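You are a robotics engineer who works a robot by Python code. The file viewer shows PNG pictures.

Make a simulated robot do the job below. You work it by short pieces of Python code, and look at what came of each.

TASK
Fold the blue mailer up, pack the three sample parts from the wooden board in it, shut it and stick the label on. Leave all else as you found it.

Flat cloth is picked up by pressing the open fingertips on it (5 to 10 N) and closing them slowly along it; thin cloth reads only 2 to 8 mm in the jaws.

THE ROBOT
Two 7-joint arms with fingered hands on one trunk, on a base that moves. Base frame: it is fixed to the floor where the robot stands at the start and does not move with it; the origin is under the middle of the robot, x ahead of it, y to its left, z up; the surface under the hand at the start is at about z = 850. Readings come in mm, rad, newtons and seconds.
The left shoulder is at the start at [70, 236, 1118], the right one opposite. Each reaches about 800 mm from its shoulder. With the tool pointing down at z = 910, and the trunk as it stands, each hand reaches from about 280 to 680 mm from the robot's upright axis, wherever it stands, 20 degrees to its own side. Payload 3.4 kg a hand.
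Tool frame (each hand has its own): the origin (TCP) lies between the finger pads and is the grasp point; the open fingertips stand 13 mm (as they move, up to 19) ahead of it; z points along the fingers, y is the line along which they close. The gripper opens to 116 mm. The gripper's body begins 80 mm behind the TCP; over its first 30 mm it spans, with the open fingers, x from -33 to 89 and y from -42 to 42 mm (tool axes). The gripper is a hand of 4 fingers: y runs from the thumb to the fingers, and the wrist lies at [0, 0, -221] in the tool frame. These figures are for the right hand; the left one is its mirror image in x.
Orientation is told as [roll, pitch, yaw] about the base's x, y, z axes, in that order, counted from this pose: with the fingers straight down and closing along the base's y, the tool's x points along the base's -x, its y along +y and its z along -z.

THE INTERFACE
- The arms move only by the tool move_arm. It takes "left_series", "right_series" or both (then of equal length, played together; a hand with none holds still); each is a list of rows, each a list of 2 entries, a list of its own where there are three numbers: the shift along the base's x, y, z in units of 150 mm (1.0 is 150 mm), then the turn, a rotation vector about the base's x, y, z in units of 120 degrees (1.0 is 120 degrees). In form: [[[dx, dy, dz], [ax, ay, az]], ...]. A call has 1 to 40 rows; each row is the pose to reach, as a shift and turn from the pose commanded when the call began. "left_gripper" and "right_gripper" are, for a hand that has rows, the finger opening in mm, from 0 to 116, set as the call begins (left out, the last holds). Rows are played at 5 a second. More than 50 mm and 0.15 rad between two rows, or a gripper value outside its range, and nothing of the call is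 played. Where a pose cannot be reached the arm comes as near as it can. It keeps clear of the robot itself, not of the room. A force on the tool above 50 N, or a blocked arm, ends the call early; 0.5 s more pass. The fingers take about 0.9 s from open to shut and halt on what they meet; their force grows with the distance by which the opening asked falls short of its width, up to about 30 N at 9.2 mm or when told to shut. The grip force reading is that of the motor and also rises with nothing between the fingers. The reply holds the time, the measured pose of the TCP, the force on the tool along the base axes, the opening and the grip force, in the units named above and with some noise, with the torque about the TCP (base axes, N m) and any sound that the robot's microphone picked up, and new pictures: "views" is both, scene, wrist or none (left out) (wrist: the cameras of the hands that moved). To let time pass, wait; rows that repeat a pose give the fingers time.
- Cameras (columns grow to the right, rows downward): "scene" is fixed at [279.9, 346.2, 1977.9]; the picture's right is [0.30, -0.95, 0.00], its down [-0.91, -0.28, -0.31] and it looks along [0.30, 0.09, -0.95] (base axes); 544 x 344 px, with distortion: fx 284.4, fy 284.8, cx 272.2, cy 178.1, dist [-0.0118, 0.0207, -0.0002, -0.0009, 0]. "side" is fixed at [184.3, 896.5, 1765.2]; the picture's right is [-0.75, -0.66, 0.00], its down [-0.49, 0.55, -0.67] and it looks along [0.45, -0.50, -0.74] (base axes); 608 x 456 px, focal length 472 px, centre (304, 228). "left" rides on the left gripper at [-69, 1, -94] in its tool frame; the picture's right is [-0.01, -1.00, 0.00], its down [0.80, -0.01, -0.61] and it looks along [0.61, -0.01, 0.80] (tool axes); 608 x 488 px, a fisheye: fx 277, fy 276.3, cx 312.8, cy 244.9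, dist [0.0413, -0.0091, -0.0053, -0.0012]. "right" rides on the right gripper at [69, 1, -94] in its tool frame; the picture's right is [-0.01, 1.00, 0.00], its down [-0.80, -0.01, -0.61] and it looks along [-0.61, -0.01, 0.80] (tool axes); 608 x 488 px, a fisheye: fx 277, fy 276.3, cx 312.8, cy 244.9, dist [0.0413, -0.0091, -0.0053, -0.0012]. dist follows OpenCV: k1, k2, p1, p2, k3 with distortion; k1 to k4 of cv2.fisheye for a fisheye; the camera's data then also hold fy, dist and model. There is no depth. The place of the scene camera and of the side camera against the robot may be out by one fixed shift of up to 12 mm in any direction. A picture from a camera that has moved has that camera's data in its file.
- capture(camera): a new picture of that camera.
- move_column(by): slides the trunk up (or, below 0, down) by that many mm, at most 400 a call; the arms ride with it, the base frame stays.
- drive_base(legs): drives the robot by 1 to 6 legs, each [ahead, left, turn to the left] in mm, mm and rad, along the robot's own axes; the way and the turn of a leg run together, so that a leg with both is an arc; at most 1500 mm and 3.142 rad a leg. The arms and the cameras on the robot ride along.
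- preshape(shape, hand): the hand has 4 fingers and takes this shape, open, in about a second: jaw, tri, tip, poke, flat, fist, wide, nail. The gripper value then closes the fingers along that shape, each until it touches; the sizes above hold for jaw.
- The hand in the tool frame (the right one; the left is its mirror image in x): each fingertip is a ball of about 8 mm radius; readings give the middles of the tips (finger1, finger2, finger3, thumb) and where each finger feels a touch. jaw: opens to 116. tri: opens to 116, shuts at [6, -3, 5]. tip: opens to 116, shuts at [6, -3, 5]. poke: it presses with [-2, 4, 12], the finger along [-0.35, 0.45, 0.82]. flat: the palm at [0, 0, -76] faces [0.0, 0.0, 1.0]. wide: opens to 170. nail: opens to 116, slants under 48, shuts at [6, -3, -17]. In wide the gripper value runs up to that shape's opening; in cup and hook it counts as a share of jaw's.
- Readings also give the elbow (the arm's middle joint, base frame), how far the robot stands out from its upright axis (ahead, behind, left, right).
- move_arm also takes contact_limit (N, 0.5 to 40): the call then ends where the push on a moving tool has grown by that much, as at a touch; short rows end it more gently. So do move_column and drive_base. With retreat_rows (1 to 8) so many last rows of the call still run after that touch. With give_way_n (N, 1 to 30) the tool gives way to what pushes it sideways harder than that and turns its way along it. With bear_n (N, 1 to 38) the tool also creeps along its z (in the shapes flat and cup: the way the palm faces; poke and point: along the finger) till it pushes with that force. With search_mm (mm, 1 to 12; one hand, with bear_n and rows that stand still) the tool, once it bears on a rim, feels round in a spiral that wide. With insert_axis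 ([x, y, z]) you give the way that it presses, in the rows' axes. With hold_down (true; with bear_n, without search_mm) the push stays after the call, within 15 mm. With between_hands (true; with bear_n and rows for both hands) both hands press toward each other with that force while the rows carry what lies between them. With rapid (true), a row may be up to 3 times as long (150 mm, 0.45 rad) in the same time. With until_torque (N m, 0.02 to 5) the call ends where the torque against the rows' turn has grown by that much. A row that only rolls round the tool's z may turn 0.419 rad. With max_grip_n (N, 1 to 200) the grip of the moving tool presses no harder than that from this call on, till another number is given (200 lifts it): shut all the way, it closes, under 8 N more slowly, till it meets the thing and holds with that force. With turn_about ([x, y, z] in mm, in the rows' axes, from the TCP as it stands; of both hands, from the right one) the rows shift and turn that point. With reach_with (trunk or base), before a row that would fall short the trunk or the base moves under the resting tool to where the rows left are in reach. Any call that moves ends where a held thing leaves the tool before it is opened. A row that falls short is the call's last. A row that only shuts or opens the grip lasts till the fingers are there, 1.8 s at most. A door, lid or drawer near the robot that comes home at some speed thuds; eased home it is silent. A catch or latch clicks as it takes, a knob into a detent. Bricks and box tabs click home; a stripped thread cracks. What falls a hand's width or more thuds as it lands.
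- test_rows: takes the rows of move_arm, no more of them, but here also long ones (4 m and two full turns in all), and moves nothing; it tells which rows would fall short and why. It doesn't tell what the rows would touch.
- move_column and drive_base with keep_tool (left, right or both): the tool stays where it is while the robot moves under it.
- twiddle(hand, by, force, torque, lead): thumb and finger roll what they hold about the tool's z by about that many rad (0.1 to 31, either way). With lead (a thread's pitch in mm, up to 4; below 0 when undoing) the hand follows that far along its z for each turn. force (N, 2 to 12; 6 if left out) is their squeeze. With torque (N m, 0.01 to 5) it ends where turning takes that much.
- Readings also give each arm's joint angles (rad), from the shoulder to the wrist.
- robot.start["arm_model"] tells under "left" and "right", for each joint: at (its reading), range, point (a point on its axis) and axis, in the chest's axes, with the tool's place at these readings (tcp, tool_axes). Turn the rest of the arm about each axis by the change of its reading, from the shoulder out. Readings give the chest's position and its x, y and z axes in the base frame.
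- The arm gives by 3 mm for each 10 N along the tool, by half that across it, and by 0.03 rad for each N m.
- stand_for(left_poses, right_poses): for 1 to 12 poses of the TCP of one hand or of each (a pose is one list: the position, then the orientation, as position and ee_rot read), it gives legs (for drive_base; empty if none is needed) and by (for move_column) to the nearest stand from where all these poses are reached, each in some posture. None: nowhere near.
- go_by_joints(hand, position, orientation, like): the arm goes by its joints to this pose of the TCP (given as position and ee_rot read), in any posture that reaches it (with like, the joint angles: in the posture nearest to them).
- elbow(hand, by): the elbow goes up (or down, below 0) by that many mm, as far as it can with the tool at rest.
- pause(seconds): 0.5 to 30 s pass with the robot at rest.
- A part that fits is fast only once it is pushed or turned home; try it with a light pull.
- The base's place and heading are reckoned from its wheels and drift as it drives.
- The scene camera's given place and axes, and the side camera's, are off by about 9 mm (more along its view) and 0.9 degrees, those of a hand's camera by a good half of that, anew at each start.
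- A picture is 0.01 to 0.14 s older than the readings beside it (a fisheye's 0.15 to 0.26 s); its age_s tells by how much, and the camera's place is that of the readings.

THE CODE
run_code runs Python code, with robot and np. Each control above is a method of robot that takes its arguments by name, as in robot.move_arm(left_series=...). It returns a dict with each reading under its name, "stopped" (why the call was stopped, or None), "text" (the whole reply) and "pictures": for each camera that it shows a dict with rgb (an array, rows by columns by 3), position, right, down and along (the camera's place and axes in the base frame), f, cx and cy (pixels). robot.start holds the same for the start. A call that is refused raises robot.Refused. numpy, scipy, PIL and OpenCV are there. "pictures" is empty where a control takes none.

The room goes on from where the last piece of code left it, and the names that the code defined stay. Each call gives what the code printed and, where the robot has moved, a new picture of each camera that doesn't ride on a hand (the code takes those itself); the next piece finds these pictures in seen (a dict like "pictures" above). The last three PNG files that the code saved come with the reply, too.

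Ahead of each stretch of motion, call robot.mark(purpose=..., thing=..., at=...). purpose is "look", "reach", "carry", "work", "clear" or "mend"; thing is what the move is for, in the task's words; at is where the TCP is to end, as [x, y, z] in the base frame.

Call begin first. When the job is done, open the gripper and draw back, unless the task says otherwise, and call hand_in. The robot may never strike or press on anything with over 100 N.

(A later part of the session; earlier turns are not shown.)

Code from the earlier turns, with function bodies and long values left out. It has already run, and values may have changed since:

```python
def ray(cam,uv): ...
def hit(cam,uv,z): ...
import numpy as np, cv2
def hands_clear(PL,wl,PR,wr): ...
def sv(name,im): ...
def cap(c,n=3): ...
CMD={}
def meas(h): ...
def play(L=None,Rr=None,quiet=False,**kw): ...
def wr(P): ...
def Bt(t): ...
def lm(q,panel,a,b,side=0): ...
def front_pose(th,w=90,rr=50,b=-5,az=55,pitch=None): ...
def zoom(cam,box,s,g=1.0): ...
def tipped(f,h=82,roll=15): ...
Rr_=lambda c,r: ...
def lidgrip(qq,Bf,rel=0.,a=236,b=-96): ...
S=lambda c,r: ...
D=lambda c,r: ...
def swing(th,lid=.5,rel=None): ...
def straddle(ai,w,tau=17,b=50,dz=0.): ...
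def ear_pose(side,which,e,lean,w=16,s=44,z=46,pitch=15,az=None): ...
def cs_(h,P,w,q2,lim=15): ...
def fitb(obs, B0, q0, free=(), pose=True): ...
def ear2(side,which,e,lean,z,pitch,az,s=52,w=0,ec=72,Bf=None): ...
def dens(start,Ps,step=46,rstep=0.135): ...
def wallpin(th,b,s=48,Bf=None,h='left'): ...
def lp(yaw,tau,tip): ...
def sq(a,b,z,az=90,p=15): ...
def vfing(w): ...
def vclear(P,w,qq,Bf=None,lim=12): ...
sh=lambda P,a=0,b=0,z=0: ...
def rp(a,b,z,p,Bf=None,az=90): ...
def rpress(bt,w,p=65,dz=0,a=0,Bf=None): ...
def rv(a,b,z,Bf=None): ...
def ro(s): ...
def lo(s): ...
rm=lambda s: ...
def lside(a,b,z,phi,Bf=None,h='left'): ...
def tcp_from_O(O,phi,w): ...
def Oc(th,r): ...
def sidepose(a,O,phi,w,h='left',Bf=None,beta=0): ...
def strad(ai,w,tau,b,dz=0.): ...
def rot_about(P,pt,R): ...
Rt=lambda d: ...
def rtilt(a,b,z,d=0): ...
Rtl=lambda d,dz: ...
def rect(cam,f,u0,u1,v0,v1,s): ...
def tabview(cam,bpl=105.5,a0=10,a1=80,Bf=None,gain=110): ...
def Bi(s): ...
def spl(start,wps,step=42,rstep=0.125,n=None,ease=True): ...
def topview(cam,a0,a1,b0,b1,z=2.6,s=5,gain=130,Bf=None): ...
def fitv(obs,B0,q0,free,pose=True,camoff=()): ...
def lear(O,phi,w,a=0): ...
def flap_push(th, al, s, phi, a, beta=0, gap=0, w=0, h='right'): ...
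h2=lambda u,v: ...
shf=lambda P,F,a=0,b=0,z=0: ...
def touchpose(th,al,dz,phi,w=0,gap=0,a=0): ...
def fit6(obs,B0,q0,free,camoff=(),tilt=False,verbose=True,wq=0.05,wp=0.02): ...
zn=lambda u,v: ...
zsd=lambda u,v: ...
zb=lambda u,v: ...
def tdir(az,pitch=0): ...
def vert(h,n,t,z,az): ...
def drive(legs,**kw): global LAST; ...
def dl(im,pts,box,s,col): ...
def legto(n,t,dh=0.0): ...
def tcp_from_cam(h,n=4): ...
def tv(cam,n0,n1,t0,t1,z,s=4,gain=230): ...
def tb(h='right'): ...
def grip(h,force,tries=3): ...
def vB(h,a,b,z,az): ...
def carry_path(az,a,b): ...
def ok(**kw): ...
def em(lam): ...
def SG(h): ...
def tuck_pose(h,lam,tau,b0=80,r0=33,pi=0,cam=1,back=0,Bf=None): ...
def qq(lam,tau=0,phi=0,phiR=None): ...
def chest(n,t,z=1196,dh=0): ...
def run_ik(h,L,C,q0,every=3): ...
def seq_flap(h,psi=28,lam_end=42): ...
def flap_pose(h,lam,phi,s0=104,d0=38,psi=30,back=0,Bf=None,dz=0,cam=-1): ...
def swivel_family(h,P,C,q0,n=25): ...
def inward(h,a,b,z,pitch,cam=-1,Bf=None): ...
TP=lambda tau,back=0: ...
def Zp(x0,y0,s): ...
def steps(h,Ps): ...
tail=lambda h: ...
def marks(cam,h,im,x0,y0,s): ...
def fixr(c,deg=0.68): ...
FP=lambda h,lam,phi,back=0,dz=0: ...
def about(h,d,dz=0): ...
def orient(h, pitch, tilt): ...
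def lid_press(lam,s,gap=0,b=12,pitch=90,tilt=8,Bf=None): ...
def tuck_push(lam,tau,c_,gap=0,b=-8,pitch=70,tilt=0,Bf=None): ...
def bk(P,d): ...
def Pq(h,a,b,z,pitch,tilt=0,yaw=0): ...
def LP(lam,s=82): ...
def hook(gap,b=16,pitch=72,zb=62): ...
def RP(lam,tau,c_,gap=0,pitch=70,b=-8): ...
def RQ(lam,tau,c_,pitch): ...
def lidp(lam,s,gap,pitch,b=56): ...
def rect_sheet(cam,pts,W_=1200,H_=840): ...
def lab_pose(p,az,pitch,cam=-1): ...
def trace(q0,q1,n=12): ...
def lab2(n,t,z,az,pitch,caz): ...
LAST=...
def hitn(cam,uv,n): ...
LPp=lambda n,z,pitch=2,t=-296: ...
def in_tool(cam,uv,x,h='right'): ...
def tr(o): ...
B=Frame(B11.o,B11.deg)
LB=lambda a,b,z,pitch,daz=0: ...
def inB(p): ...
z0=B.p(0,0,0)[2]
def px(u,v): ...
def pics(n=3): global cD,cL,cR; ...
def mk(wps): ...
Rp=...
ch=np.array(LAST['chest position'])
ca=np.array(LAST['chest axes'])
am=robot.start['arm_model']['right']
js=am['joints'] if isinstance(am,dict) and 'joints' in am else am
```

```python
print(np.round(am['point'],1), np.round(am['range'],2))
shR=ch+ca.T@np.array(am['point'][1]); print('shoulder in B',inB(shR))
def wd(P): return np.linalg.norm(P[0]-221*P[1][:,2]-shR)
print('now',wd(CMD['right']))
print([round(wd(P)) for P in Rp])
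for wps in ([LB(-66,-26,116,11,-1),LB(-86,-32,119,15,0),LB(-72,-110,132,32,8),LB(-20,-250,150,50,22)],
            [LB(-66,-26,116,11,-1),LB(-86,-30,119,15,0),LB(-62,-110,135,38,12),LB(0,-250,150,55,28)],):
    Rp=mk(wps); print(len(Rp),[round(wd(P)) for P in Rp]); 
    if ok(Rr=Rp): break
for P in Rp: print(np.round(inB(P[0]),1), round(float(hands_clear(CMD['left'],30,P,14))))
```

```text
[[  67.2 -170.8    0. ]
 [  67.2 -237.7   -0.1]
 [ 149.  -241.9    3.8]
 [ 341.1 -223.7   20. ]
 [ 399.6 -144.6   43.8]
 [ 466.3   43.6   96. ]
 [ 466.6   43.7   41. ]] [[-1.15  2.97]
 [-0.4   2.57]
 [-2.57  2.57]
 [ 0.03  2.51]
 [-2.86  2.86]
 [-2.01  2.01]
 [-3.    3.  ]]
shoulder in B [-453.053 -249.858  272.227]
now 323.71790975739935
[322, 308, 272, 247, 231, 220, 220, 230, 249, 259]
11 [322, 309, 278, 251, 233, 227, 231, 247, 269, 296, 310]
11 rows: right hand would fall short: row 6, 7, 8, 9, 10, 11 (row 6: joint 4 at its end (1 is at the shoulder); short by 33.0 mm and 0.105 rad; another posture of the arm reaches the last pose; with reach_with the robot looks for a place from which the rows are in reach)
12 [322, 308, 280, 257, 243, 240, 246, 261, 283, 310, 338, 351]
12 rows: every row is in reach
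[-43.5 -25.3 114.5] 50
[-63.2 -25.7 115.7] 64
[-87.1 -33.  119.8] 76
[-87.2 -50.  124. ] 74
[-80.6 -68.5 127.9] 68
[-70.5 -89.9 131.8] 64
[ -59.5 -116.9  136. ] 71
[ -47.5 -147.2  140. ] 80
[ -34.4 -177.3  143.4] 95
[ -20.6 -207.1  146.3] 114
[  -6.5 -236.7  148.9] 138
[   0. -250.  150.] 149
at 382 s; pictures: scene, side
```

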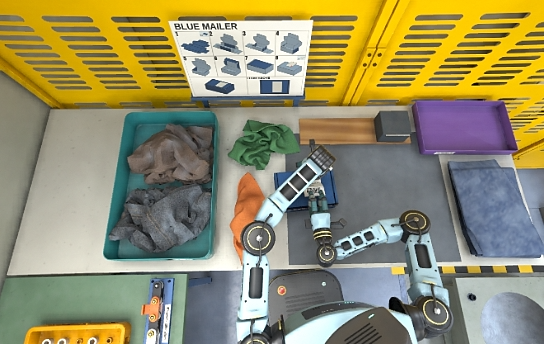

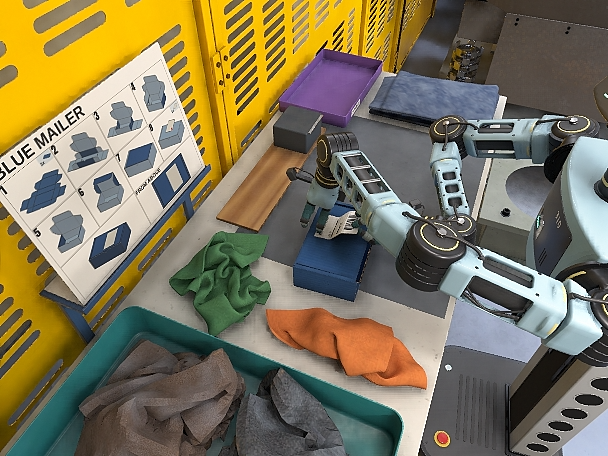

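```python
Rp=[LB(-43.5,-25.3,114.5,10,-1.3),LB(-56,-25.5,115.3,10.5,-1.2),LB(-74,-27,117,12.3,-0.7),LB(-86,-30,119,15,0)]
assert ok(Rr=Rp)
robot.mark(purpose="clear",thing="label",at=[float(x) for x in Rp[-1][0]])
r=play(Rr=Rp,right_gripper=12)
pics()
```

```text
4 rows: every row is in reach
t 383.5 stopped: None ['right_touch: [[19.6, 12.9, 6.7], -, -, -]', "right joints allow a turn about the tool's z of: [5.236, -2.618]", 'stops so far: 1, the hardest at 54 N']
  left box pos [ 62.1 -19.4  92. ] err [ 0.6  1.7 -1.1] 0.003 F [ 0.1 -0.6  0.1] T [ 0.01  0.01 -0.01] w 30.5 g 0.1
  right box pos [-84.4 -30.5 118.5] err [ 1.6 -0.5 -0.5] 0.001 F [ 0.5 -0.  -1. ] T [ 0.    0.   -0.01] w 14.3 g 0.0
at 384 s; pictures: scene, side, a.png, b.png, c.png
```

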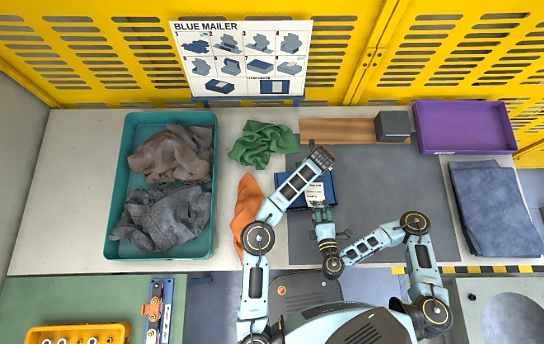

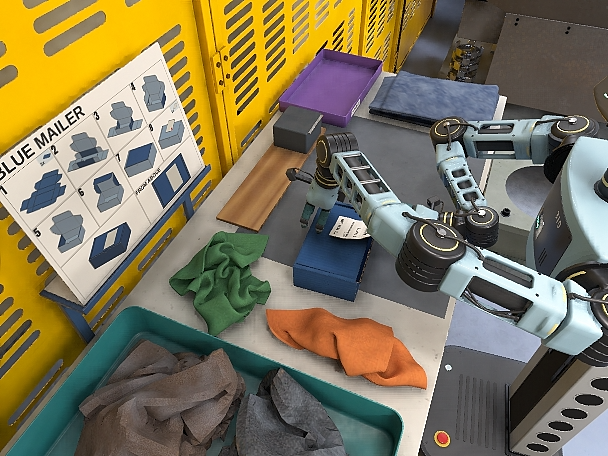

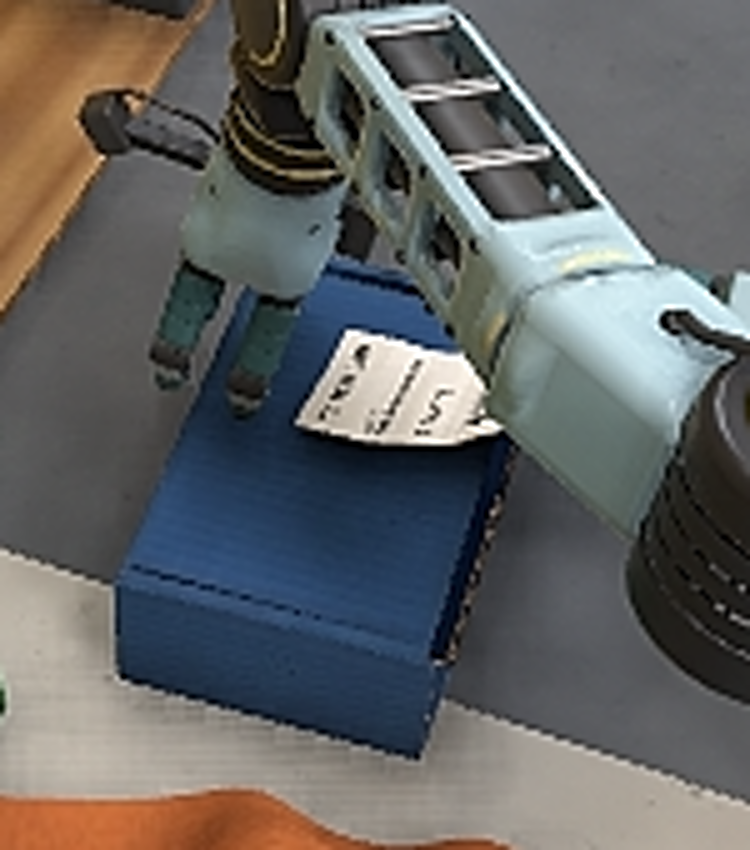

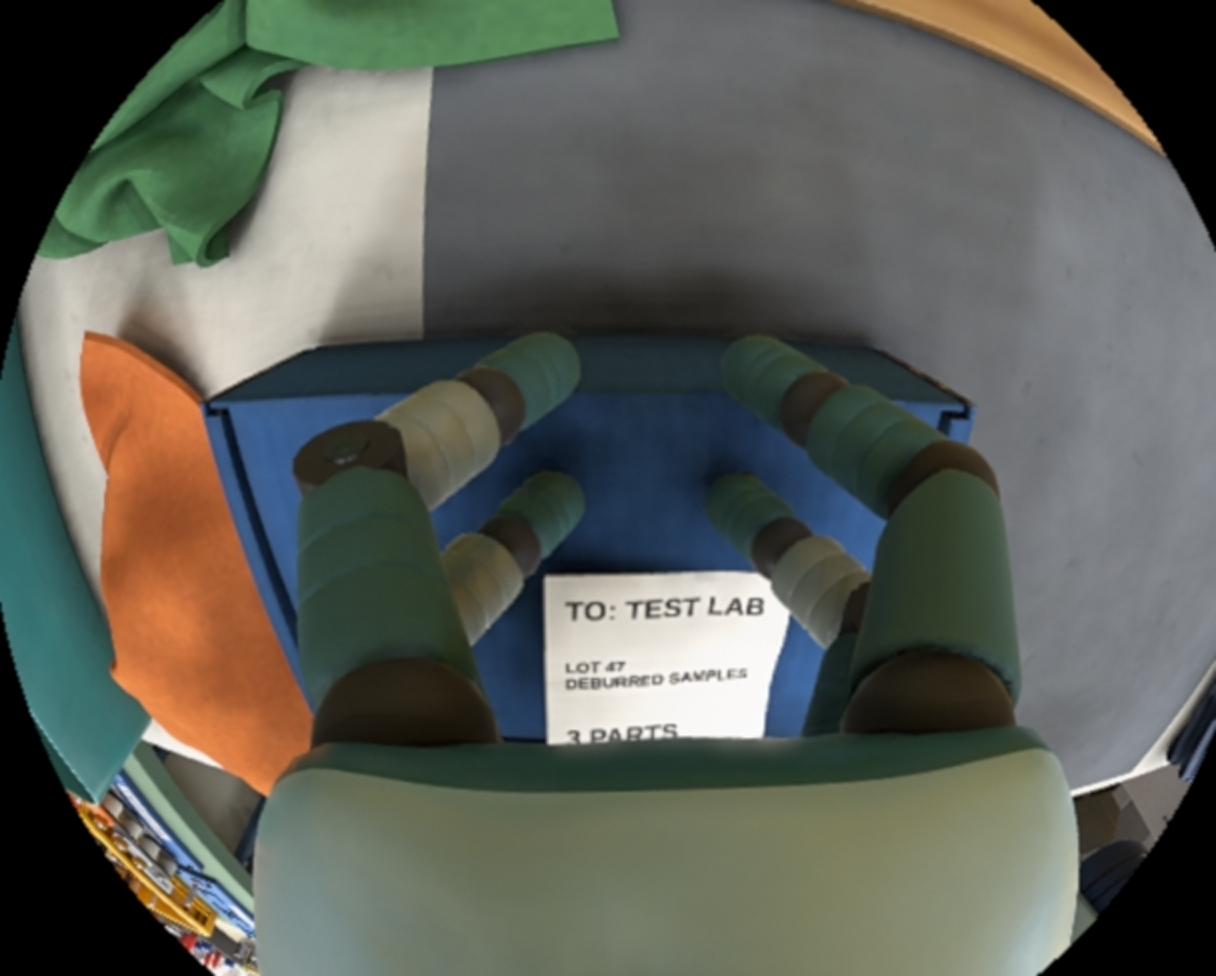

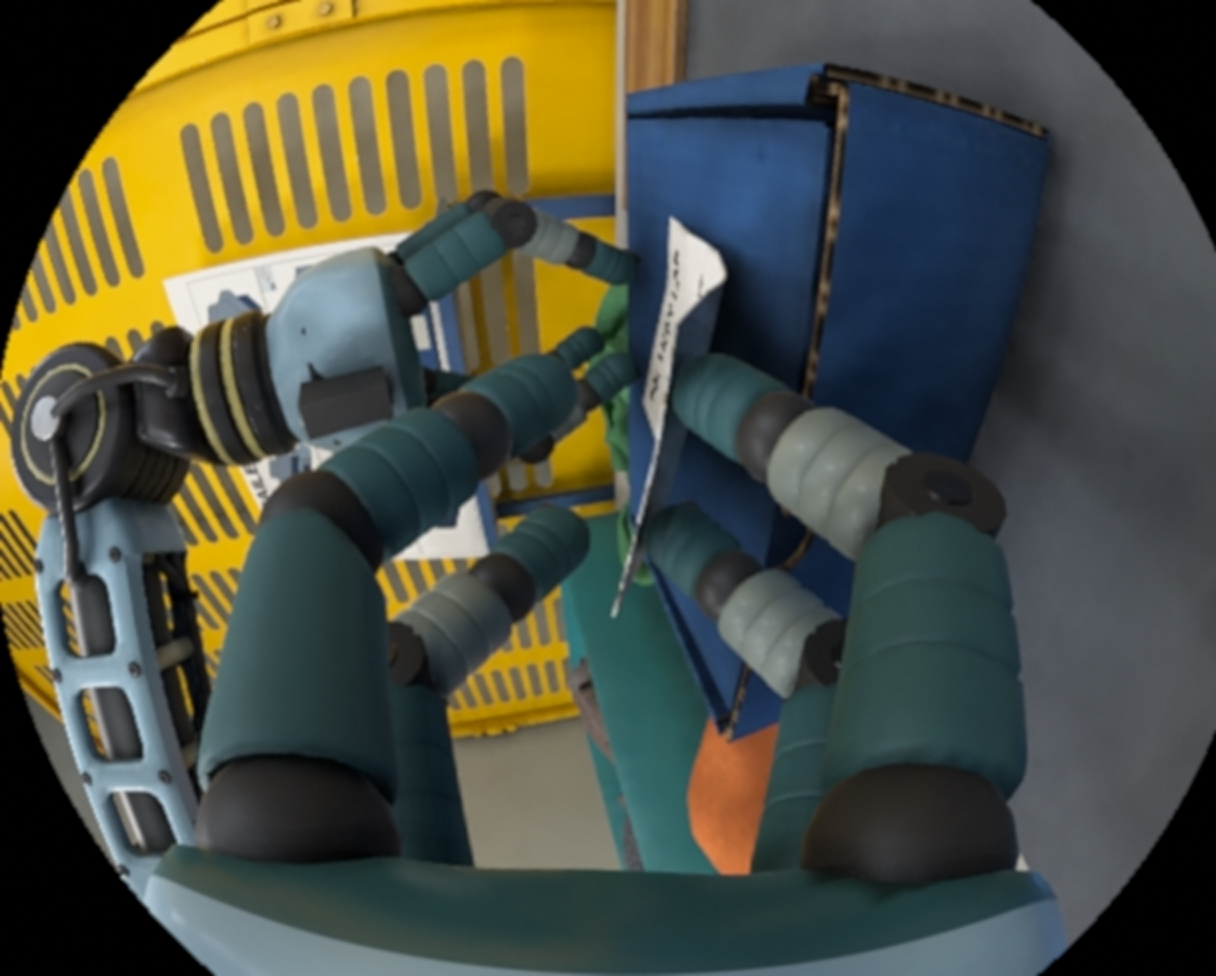

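```python
cR=cap('right',8); cD=cap('side',8); cS=cap('scene',8); cL=cap('left',6)
sv('a.png',zoom(cR,(270,90,430,330),5,0.7))
sv('b.png',zoom(cD,(310,195,390,255),12,0.9))
sv('c.png',zoom(cS,(285,160,355,235),12,0.9))
print(LAST['right_fingertips'],LAST['right_touch'])
for nm,uv,z in (('fl',(545,575),74),('fr_edge',(768,571),74),('sideL',(548,740),74),('sideR',(765,735),74),('sideR2',(786,620),74)):
    print(nm,np.round(inB(hit(cL,px(*uv),z0+z)),1))
```

```text
[[19.5, 19.6, 4.0], [-18.9, 14.0, 5.1], [-18.6, -14.4, 4.5], [18.5, -15.2, 4.1]] [[19.6, 12.9, 6.7], None, None, None]
fl [15.4  8.  74. ]
fr_edge [ 17.4 -57.3  74. ]
sideL [-62.6  13.   74. ]
sideR [-60. -69.  74.]
sideR2 [ -1.7 -66.1  74. ]
at 384 s; pictures: a.png, b.png, c.png
```

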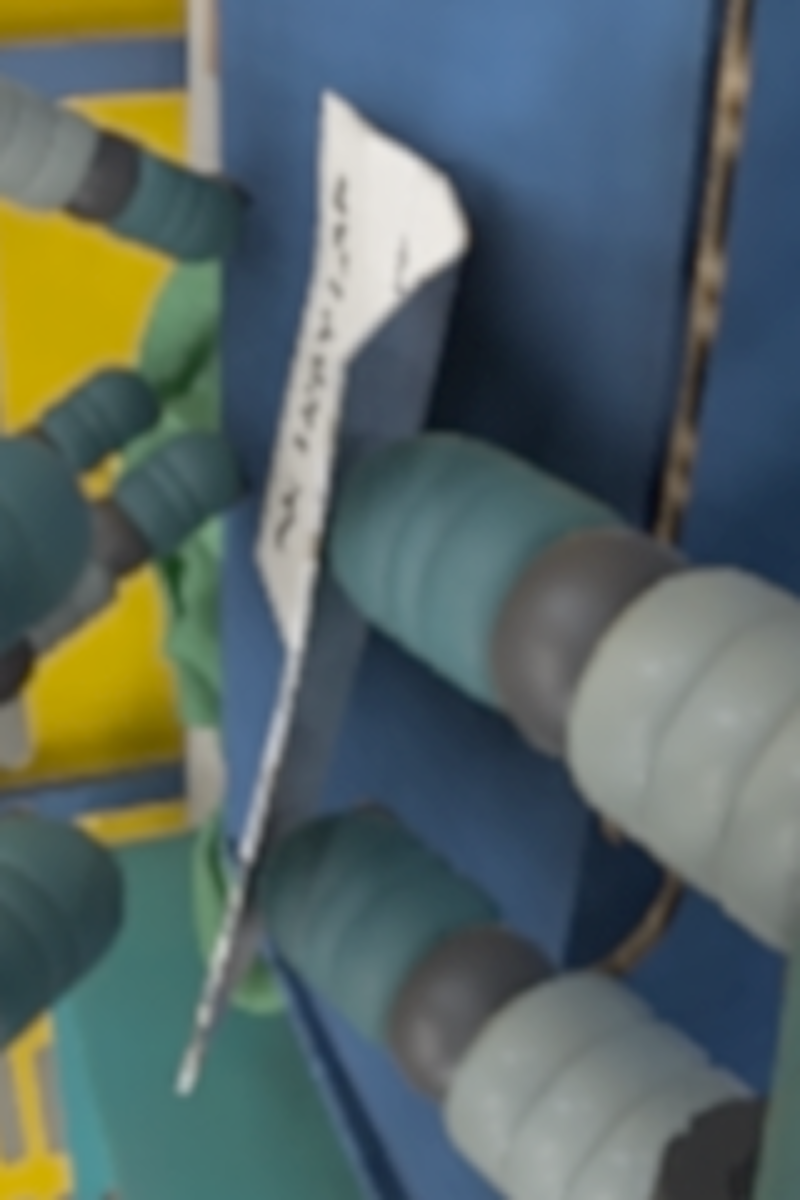

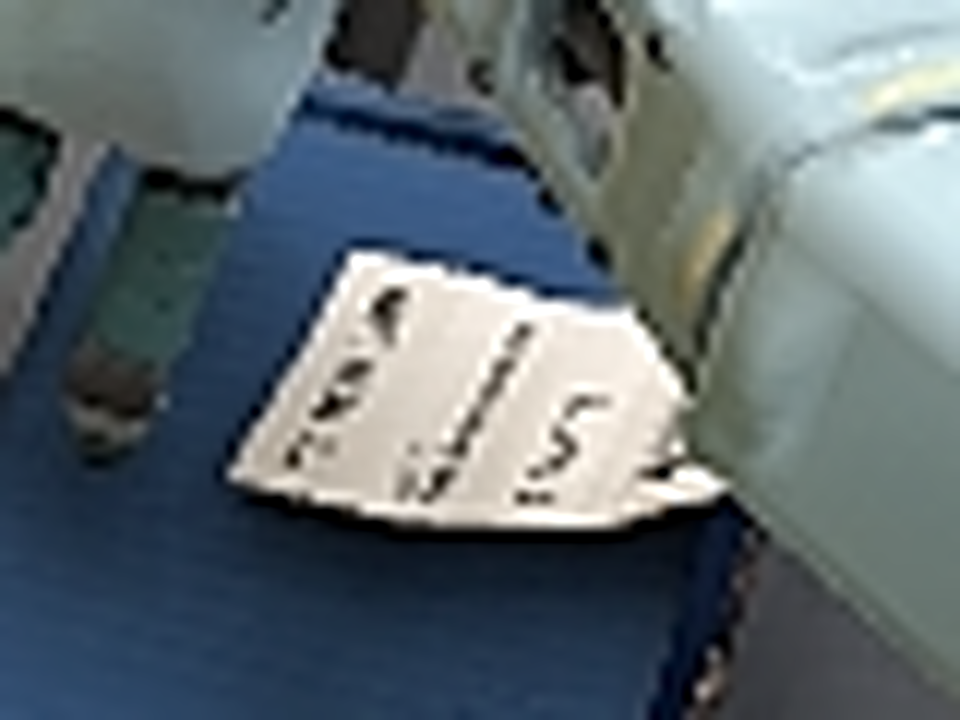

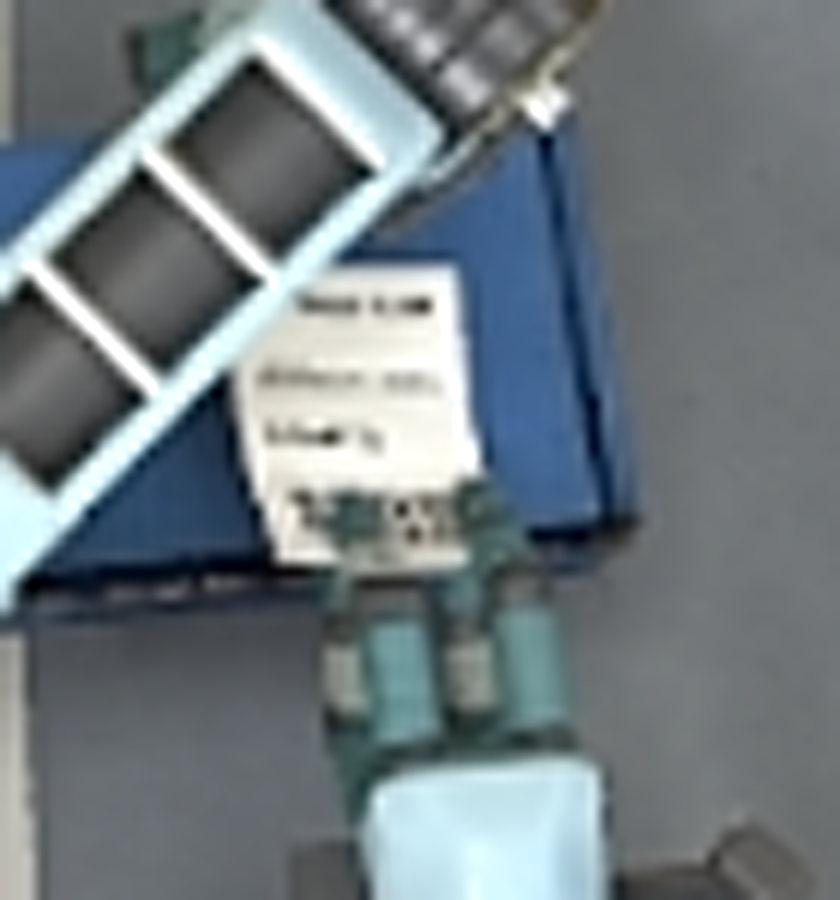

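```python
Zr=Zp(270,90,5); Zd=Zp(310,195,12)
cRf=fixr(cR)
PR=meas('right'); 
def inR(p): return PR[1].T@(np.array(p)-PR[0])
def hitb(cam,uv,b):
    w=B.R.T@ray(cam,uv); c=inB(cam['position']); t=(b-c[1])/w[1]; return c+t*w
print('right edge at b=-67:')
for uv in ((325,90),(370,128),(440,170),(470,240),(400,305),(345,360)):
    print(uv,np.round(hitb(cRf,Zr(*uv),-66),1))
print('left edge at b=+8.5:')
for uv in ((255,555),(290,650),(185,1090)):
    print(uv,np.round(hitb(cRf,Zr(*uv),9.5),1))
print('side cam left edge:')
for uv in ((225,475),(330,512),(430,528),(530,530),(620,530),(725,490)):
    print(uv,np.round(hitb(cD,Zd(*uv),8.5),1))
print('side cam right edge:')
for uv in ((348,250),(450,268),(540,297),(630,308)):
    print(uv,np.round(hitb(cD,Zd(*uv),-67.5),1))
r=robot.pause(seconds=1.0); print(r['text'])
```

```text
right edge at b=-67:
(325, 90) [  6.9 -66.   75. ]
(370, 128) [-18.6 -66.   78.4]
(440, 170) [-40.2 -66.   79. ]
(470, 240) [-65.3 -66.   87.1]
(400, 305) [-80.5 -66.   99.6]
(345, 360) [-90.3 -66.  107.4]
left edge at b=+8.5:
(255, 555) [16.8  9.5 81.5]
(290, 650) [-11.7   9.5  84.6]
(185, 1090) [-85.5   9.5 118.7]
side cam left edge:
(225, 475) [18.5  8.5 88.2]
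(330, 512) [-2.7  8.5 84.8]
(430, 528) [-22.5   8.5  87.1]
(530, 530) [-41.8   8.5  93.3]
(620, 530) [-58.8   8.5  99.3]
(725, 490) [-77.3   8.5 117.2]
side cam right edge:
(348, 250) [ 14.  -67.5  77.2]
(450, 268) [ -7.3 -67.5  78.7]
(540, 297) [-26.2 -67.5  76.3]
(630, 308) [-44.5 -67.5  79. ]
time: 384.5
left_position: [681.6, 311.1, 943.4]
left_ee_rot: [0.003, -0.196, 0.418]
left_contact_force: [-0.4, -0.4, 1.4]
left_mean force: [-0.11, -0.08, -0.11]
left_torque: [0.02, 0.02, 0.02]
left_width: 30.5
left_grip_force: 0.1
left_shape: jaw
left_fingertips: [[-18.5, 22.9, 4.4], [18.5, 23.1, 4.2], [18.6, -22.8, 5.4], [-19.1, -22.4, 5.5]]
left_joint angles: [1.723, -0.033, -1.703, 0.894, -1.522, 1.435, -0.679]
left_elbow: [356.3, 401.9, 1159.6]
right_position: [552.1, 242.1, 970.0]
right_ee_rot: [-1.308, -0.002, 1.986]
right_contact_force: [0.2, -0.3, -1.3]
right_mean force: [0.06, -0.21, -0.19]
right_torque: [0.0, -0.02, -0.01]
right_width: 11.4
right_grip_force: 0.1
right_shape: wide
right_fingertips: [[18.9, 14.7, 4.3], [-18.9, 14.0, 5.1], [-18.6, -14.4, 4.5], [18.7, -13.8, 5.4]]
right_touch: [[19.4, 8.4, 6.8], -, -, -]
right_joint angles: [1.189, 0.403, -1.679, 2.33, -0.173, -1.97, -1.52]
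right_elbow: [556.5, -75.0, 1021.7]
trunk travel left (down, up): [-630.0, 310.0]
robot x, y, heading: [136.7, 77.8, 0.458]
stands out: [665.0, 263.0, 290.0, 381.0]
chest position: [138.8, 76.9, 1123.9]
chest axes: [[0.8993, 0.4374, -0.0031], [-0.4374, 0.8993, 0.0004], [0.0029, 0.001, 1.0]]
stops so far: 1, the hardest at 54 N
at 385 s; pictures: scene, side
```

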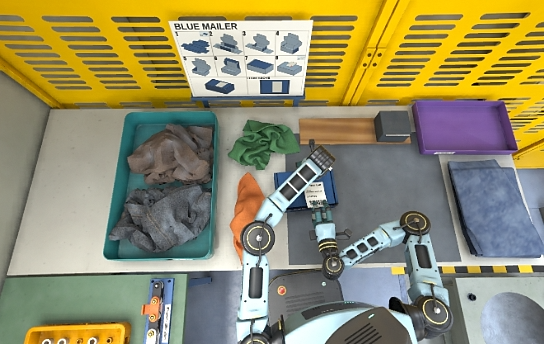

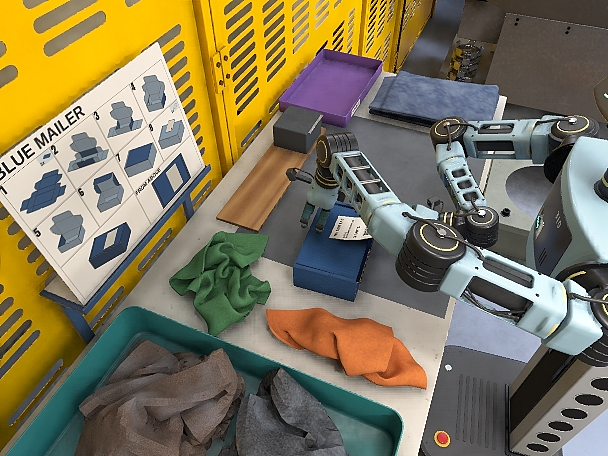

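```python
cR=cap('right',8); cD=cap('side',8); cL=cap('left',6)
sv('a.png',zoom(cR,(270,90,430,330),5,0.7))
sv('b.png',zoom(cD,(310,195,390,255),12,0.9))
sv('c.png',zoom(cL,(220,220,440,390),5,1))
```

```text
at 385 s; pictures: a.png, b.png, c.png
```

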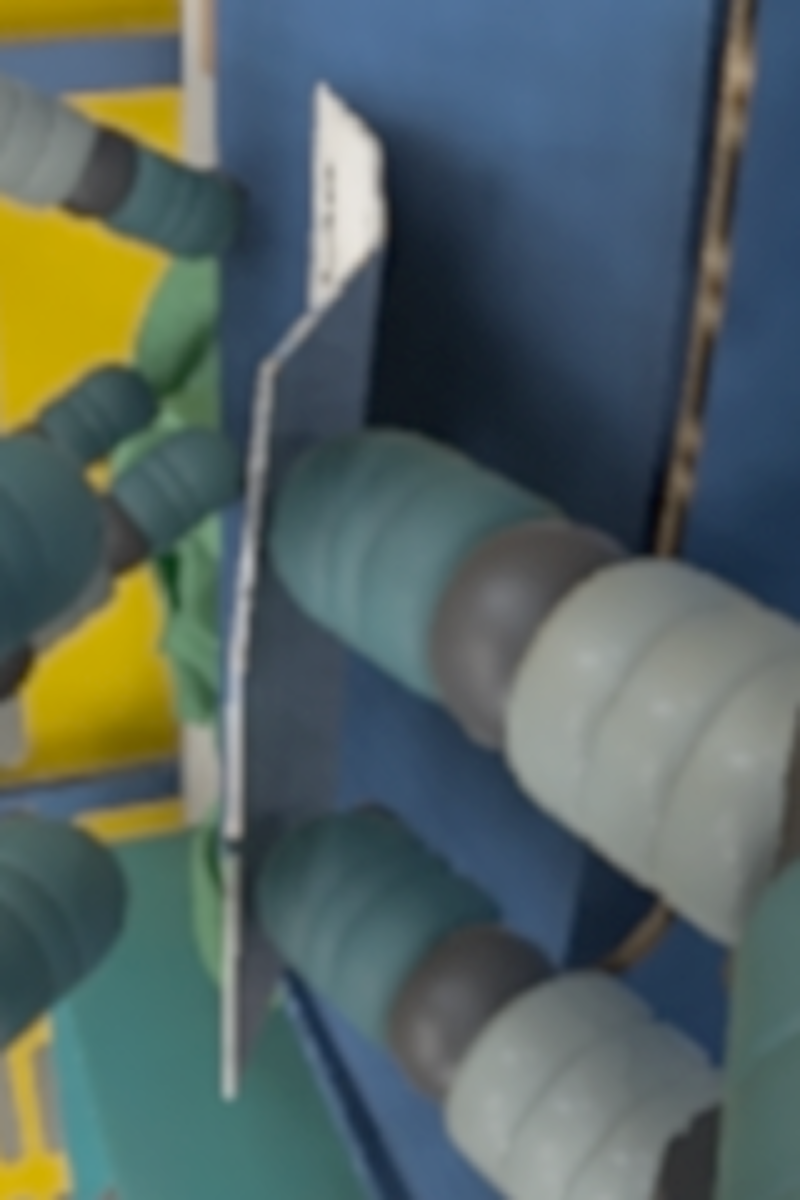

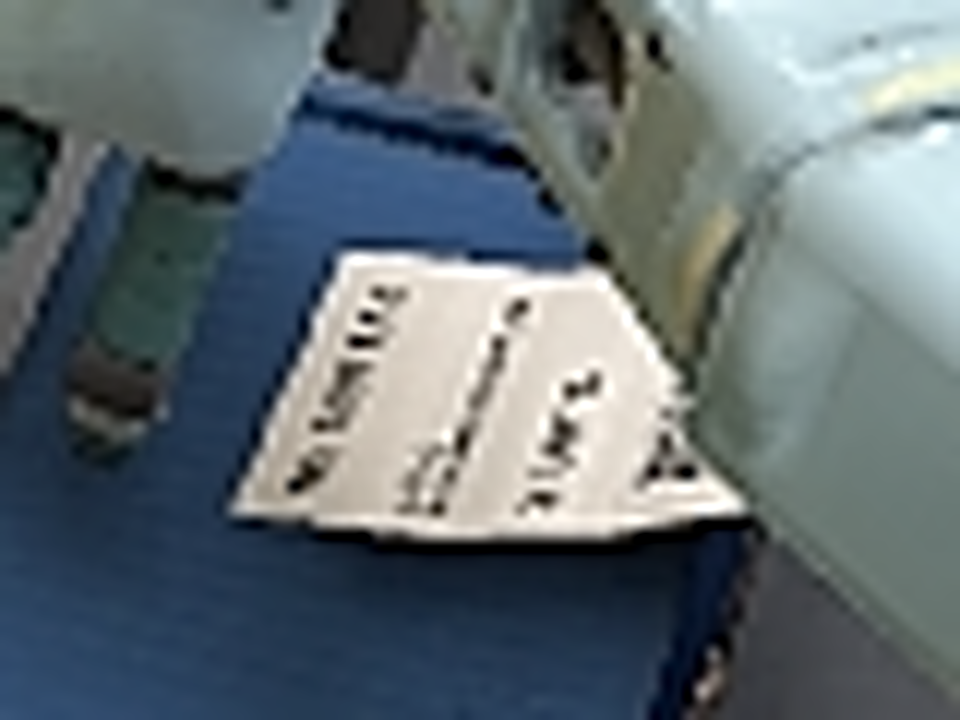

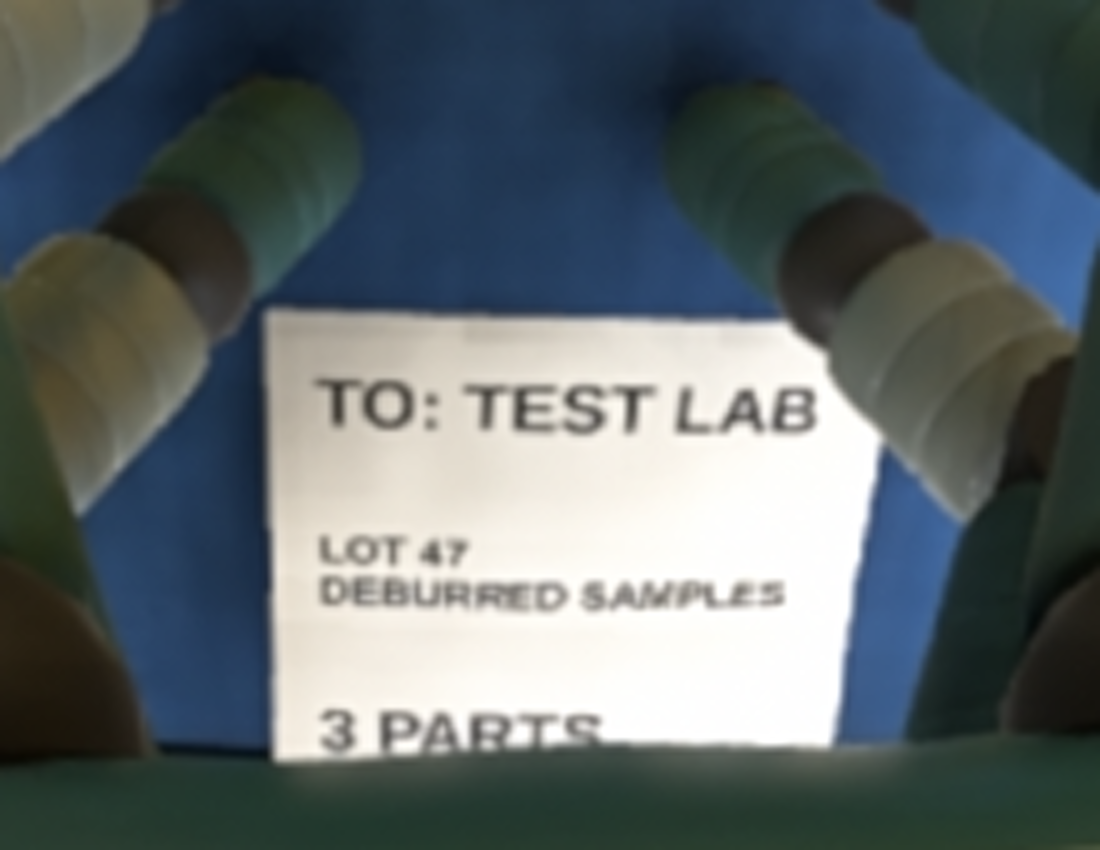

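```python
Lp=[Pq('left',61,-20,98,79.5),Pq('left',59,-20,108,80.5),Pq('left',57,-20,114,81)]
Rp0=[CMD['right']]*3
Rp=[LB(-82,-29.5,123,13.5,-0.2),LB(-68,-27.5,128,11.3,-0.8),LB(-50,-25.3,129,10.2,-1.2),LB(-41,-24.5,128,10,-1.3)]
assert ok(L=Lp,Rr=Rp0) and ok(Rr=Rp)
robot.mark(purpose="mend",thing="label",at=[float(x) for x in Rp[-1][0]])
r=play(L=Lp,Rr=Rp0,right_gripper=0,max_grip_n=8)
tch=r.get('right_touch'); print(tch)
if r['right_width']<2 and tch and sum(t is not None for t in tch)>=3:
    r=play(Rr=Rp)
pics()
```

```text
3 rows: every row is in reach
4 rows: every row is in reach
t 385.9 stopped: None ['right_touch: [[18.9, 4.8, 4.0], [-18.1, -1.2, 4.2], [-19.4, -1.1, 3.8], [17.9, 3.6, 3.9]]', "left joints allow a turn about the tool's z of: [2.269, -3.665]", "right joints allow a turn about the tool's z of: [5.236, -2.618]", 'stops so far: 1, the hardest at 54 N']
  left box pos [ 57.3 -19.5 114.5] err [0.3 0.5 0.5] 0.004 F [0.1 0.2 0.4] T [ 0.01  0.02 -0.01] w 30.5 g 0.1
  right box pos [-84.3 -30.3 118.6] err [ 1.7 -0.3 -0.4] 0.002 F [-0.4  0.3  0.9] T [0.04 0.   0.04] w 0.0 g 8.0
[[18.9, 4.8, 4.0], [-18.1, -1.2, 4.2], [-19.4, -1.1, 3.8], [17.9, 3.6, 3.9]]
t 387.2 stopped: None ['right_touch: [[19.4, 5.5, 3.0], [-17.8, -1.1, 4.0], [-18.6, -0.4, 3.3], [18.4, 4.4, 2.8]]', "right joints allow a turn about the tool's z of: [5.236, -2.618]", 'stops so far: 1, the hardest at 54 N']
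  left box pos [ 57.3 -19.7 114.2] err [0.3 0.3 0.2] 0.004 F [-0.7  1.  -0.3] T [-0.01 -0.03  0.  ] w 30.5 g 0.1
  right box pos [-40.6 -26.9 128.4] err [ 0.4 -2.4  0.4] 0.004 F [0.1 0.1 0.3] T [-0.03  0.03 -0.01] w 0.0 g 8.0
at 387 s; pictures: scene, side, a.png, b.png, c.png
```

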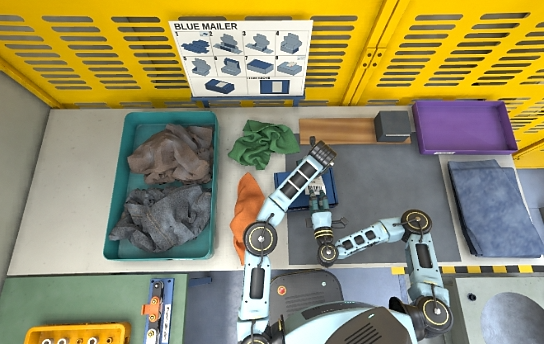

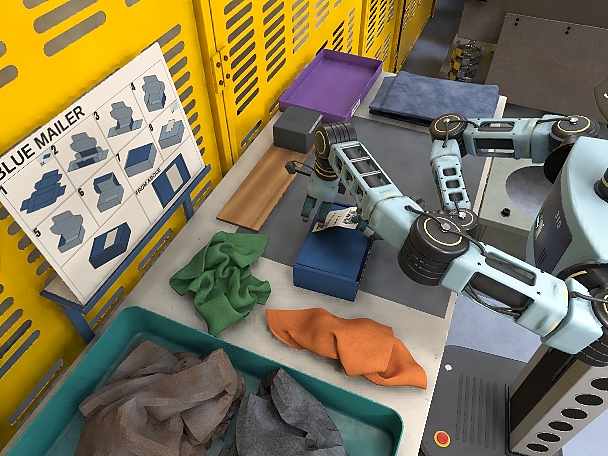

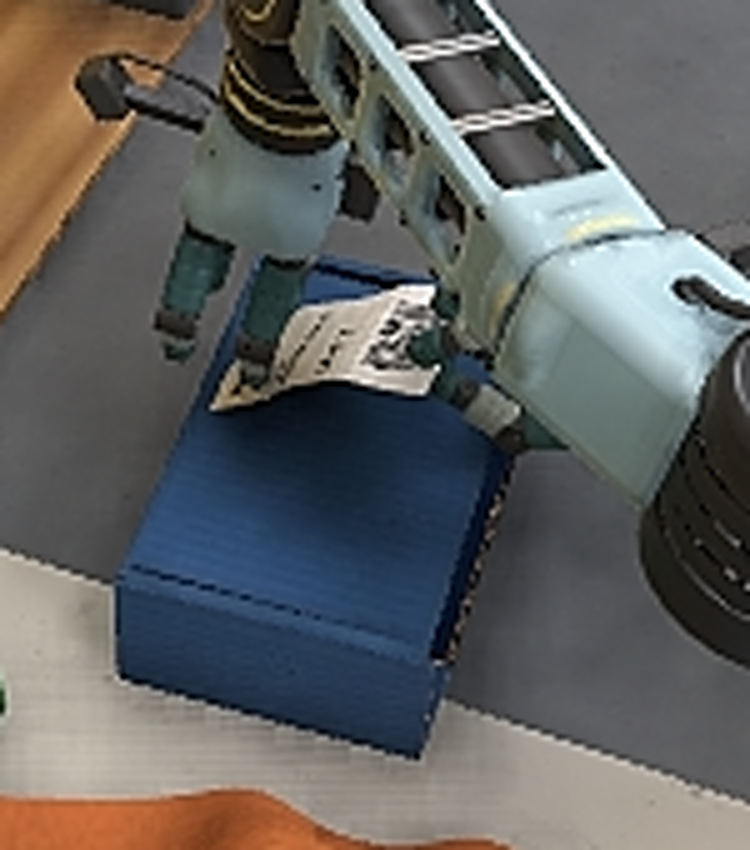

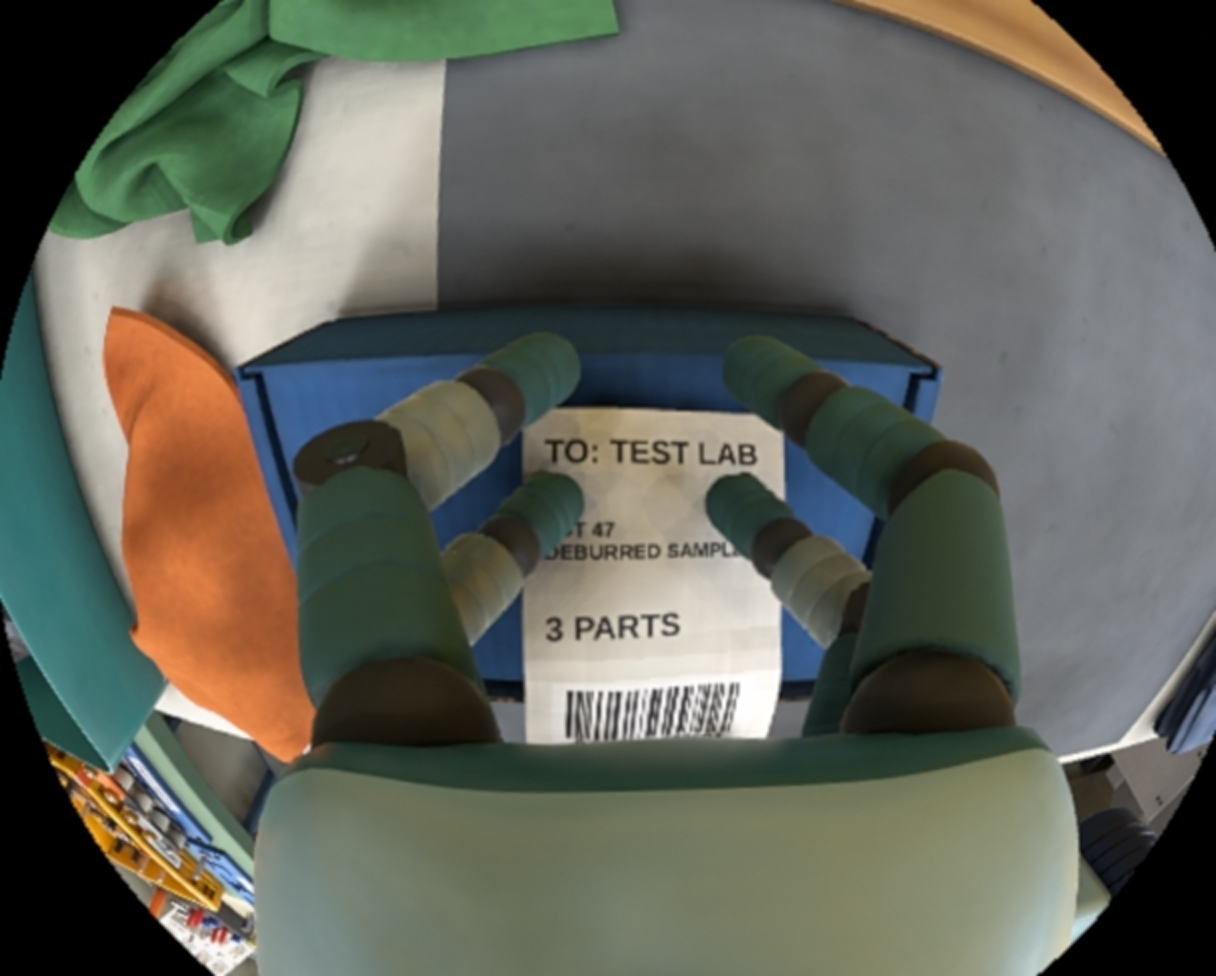

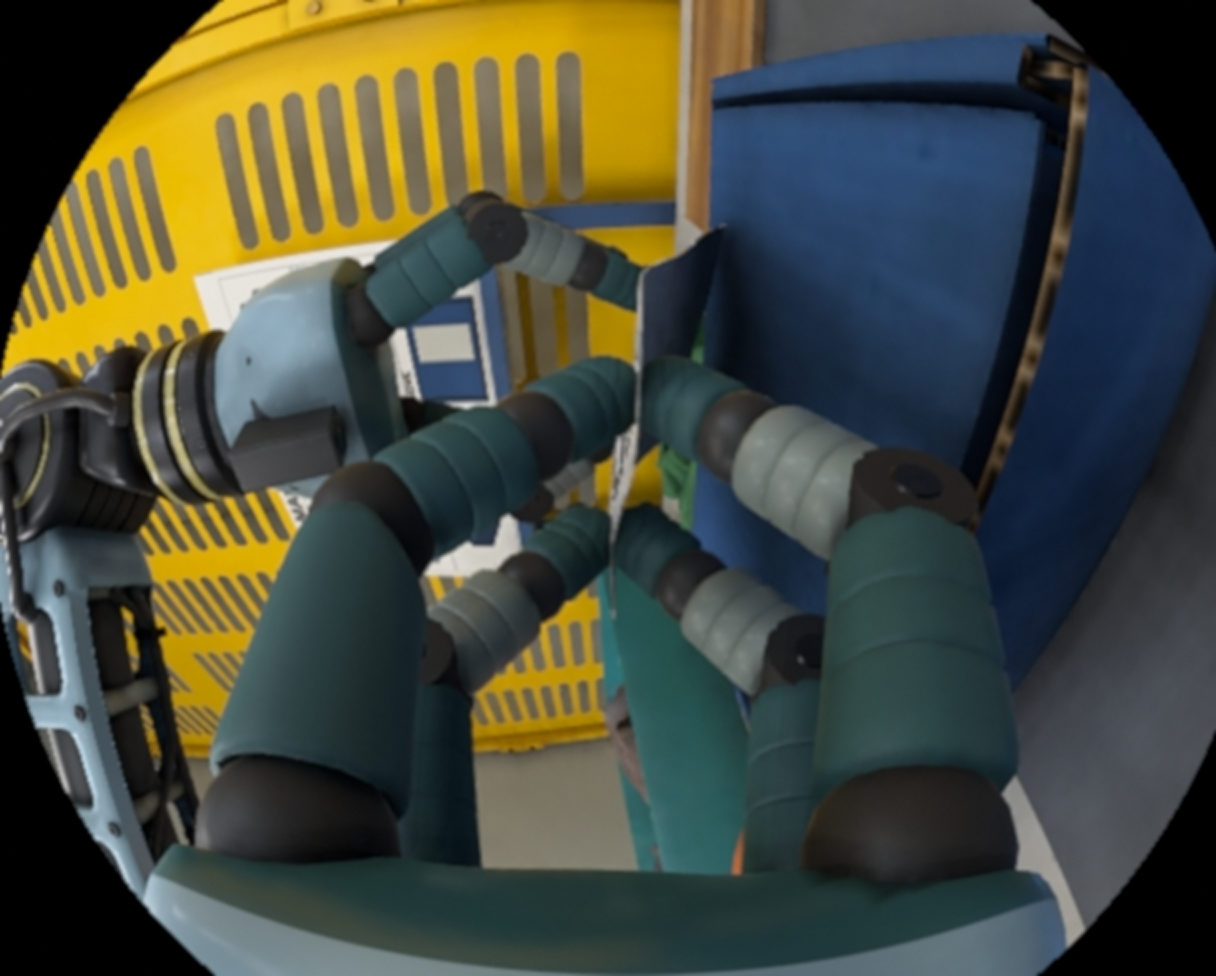

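```python
cR=cap('right',6); cD=cap('side',8); cL=cap('left',6); cRf=fixr(cR)
sv('a.png',zoom(cR,(280,90,400,320),5,0.6))
sv('b.png',zoom(cD,(300,195,370,250),14,0.9))
sv('c.png',zoom(cL,(230,160,430,380),5,0.8))
print(LAST['right_fingertips'])
```

```text
[[19.2, 11.4, 3.5], [-18.5, 4.9, 5.0], [-19.3, -7.4, 3.9], [19.3, -1.3, 3.5]]
at 387 s; pictures: a.png, b.png, c.png
```

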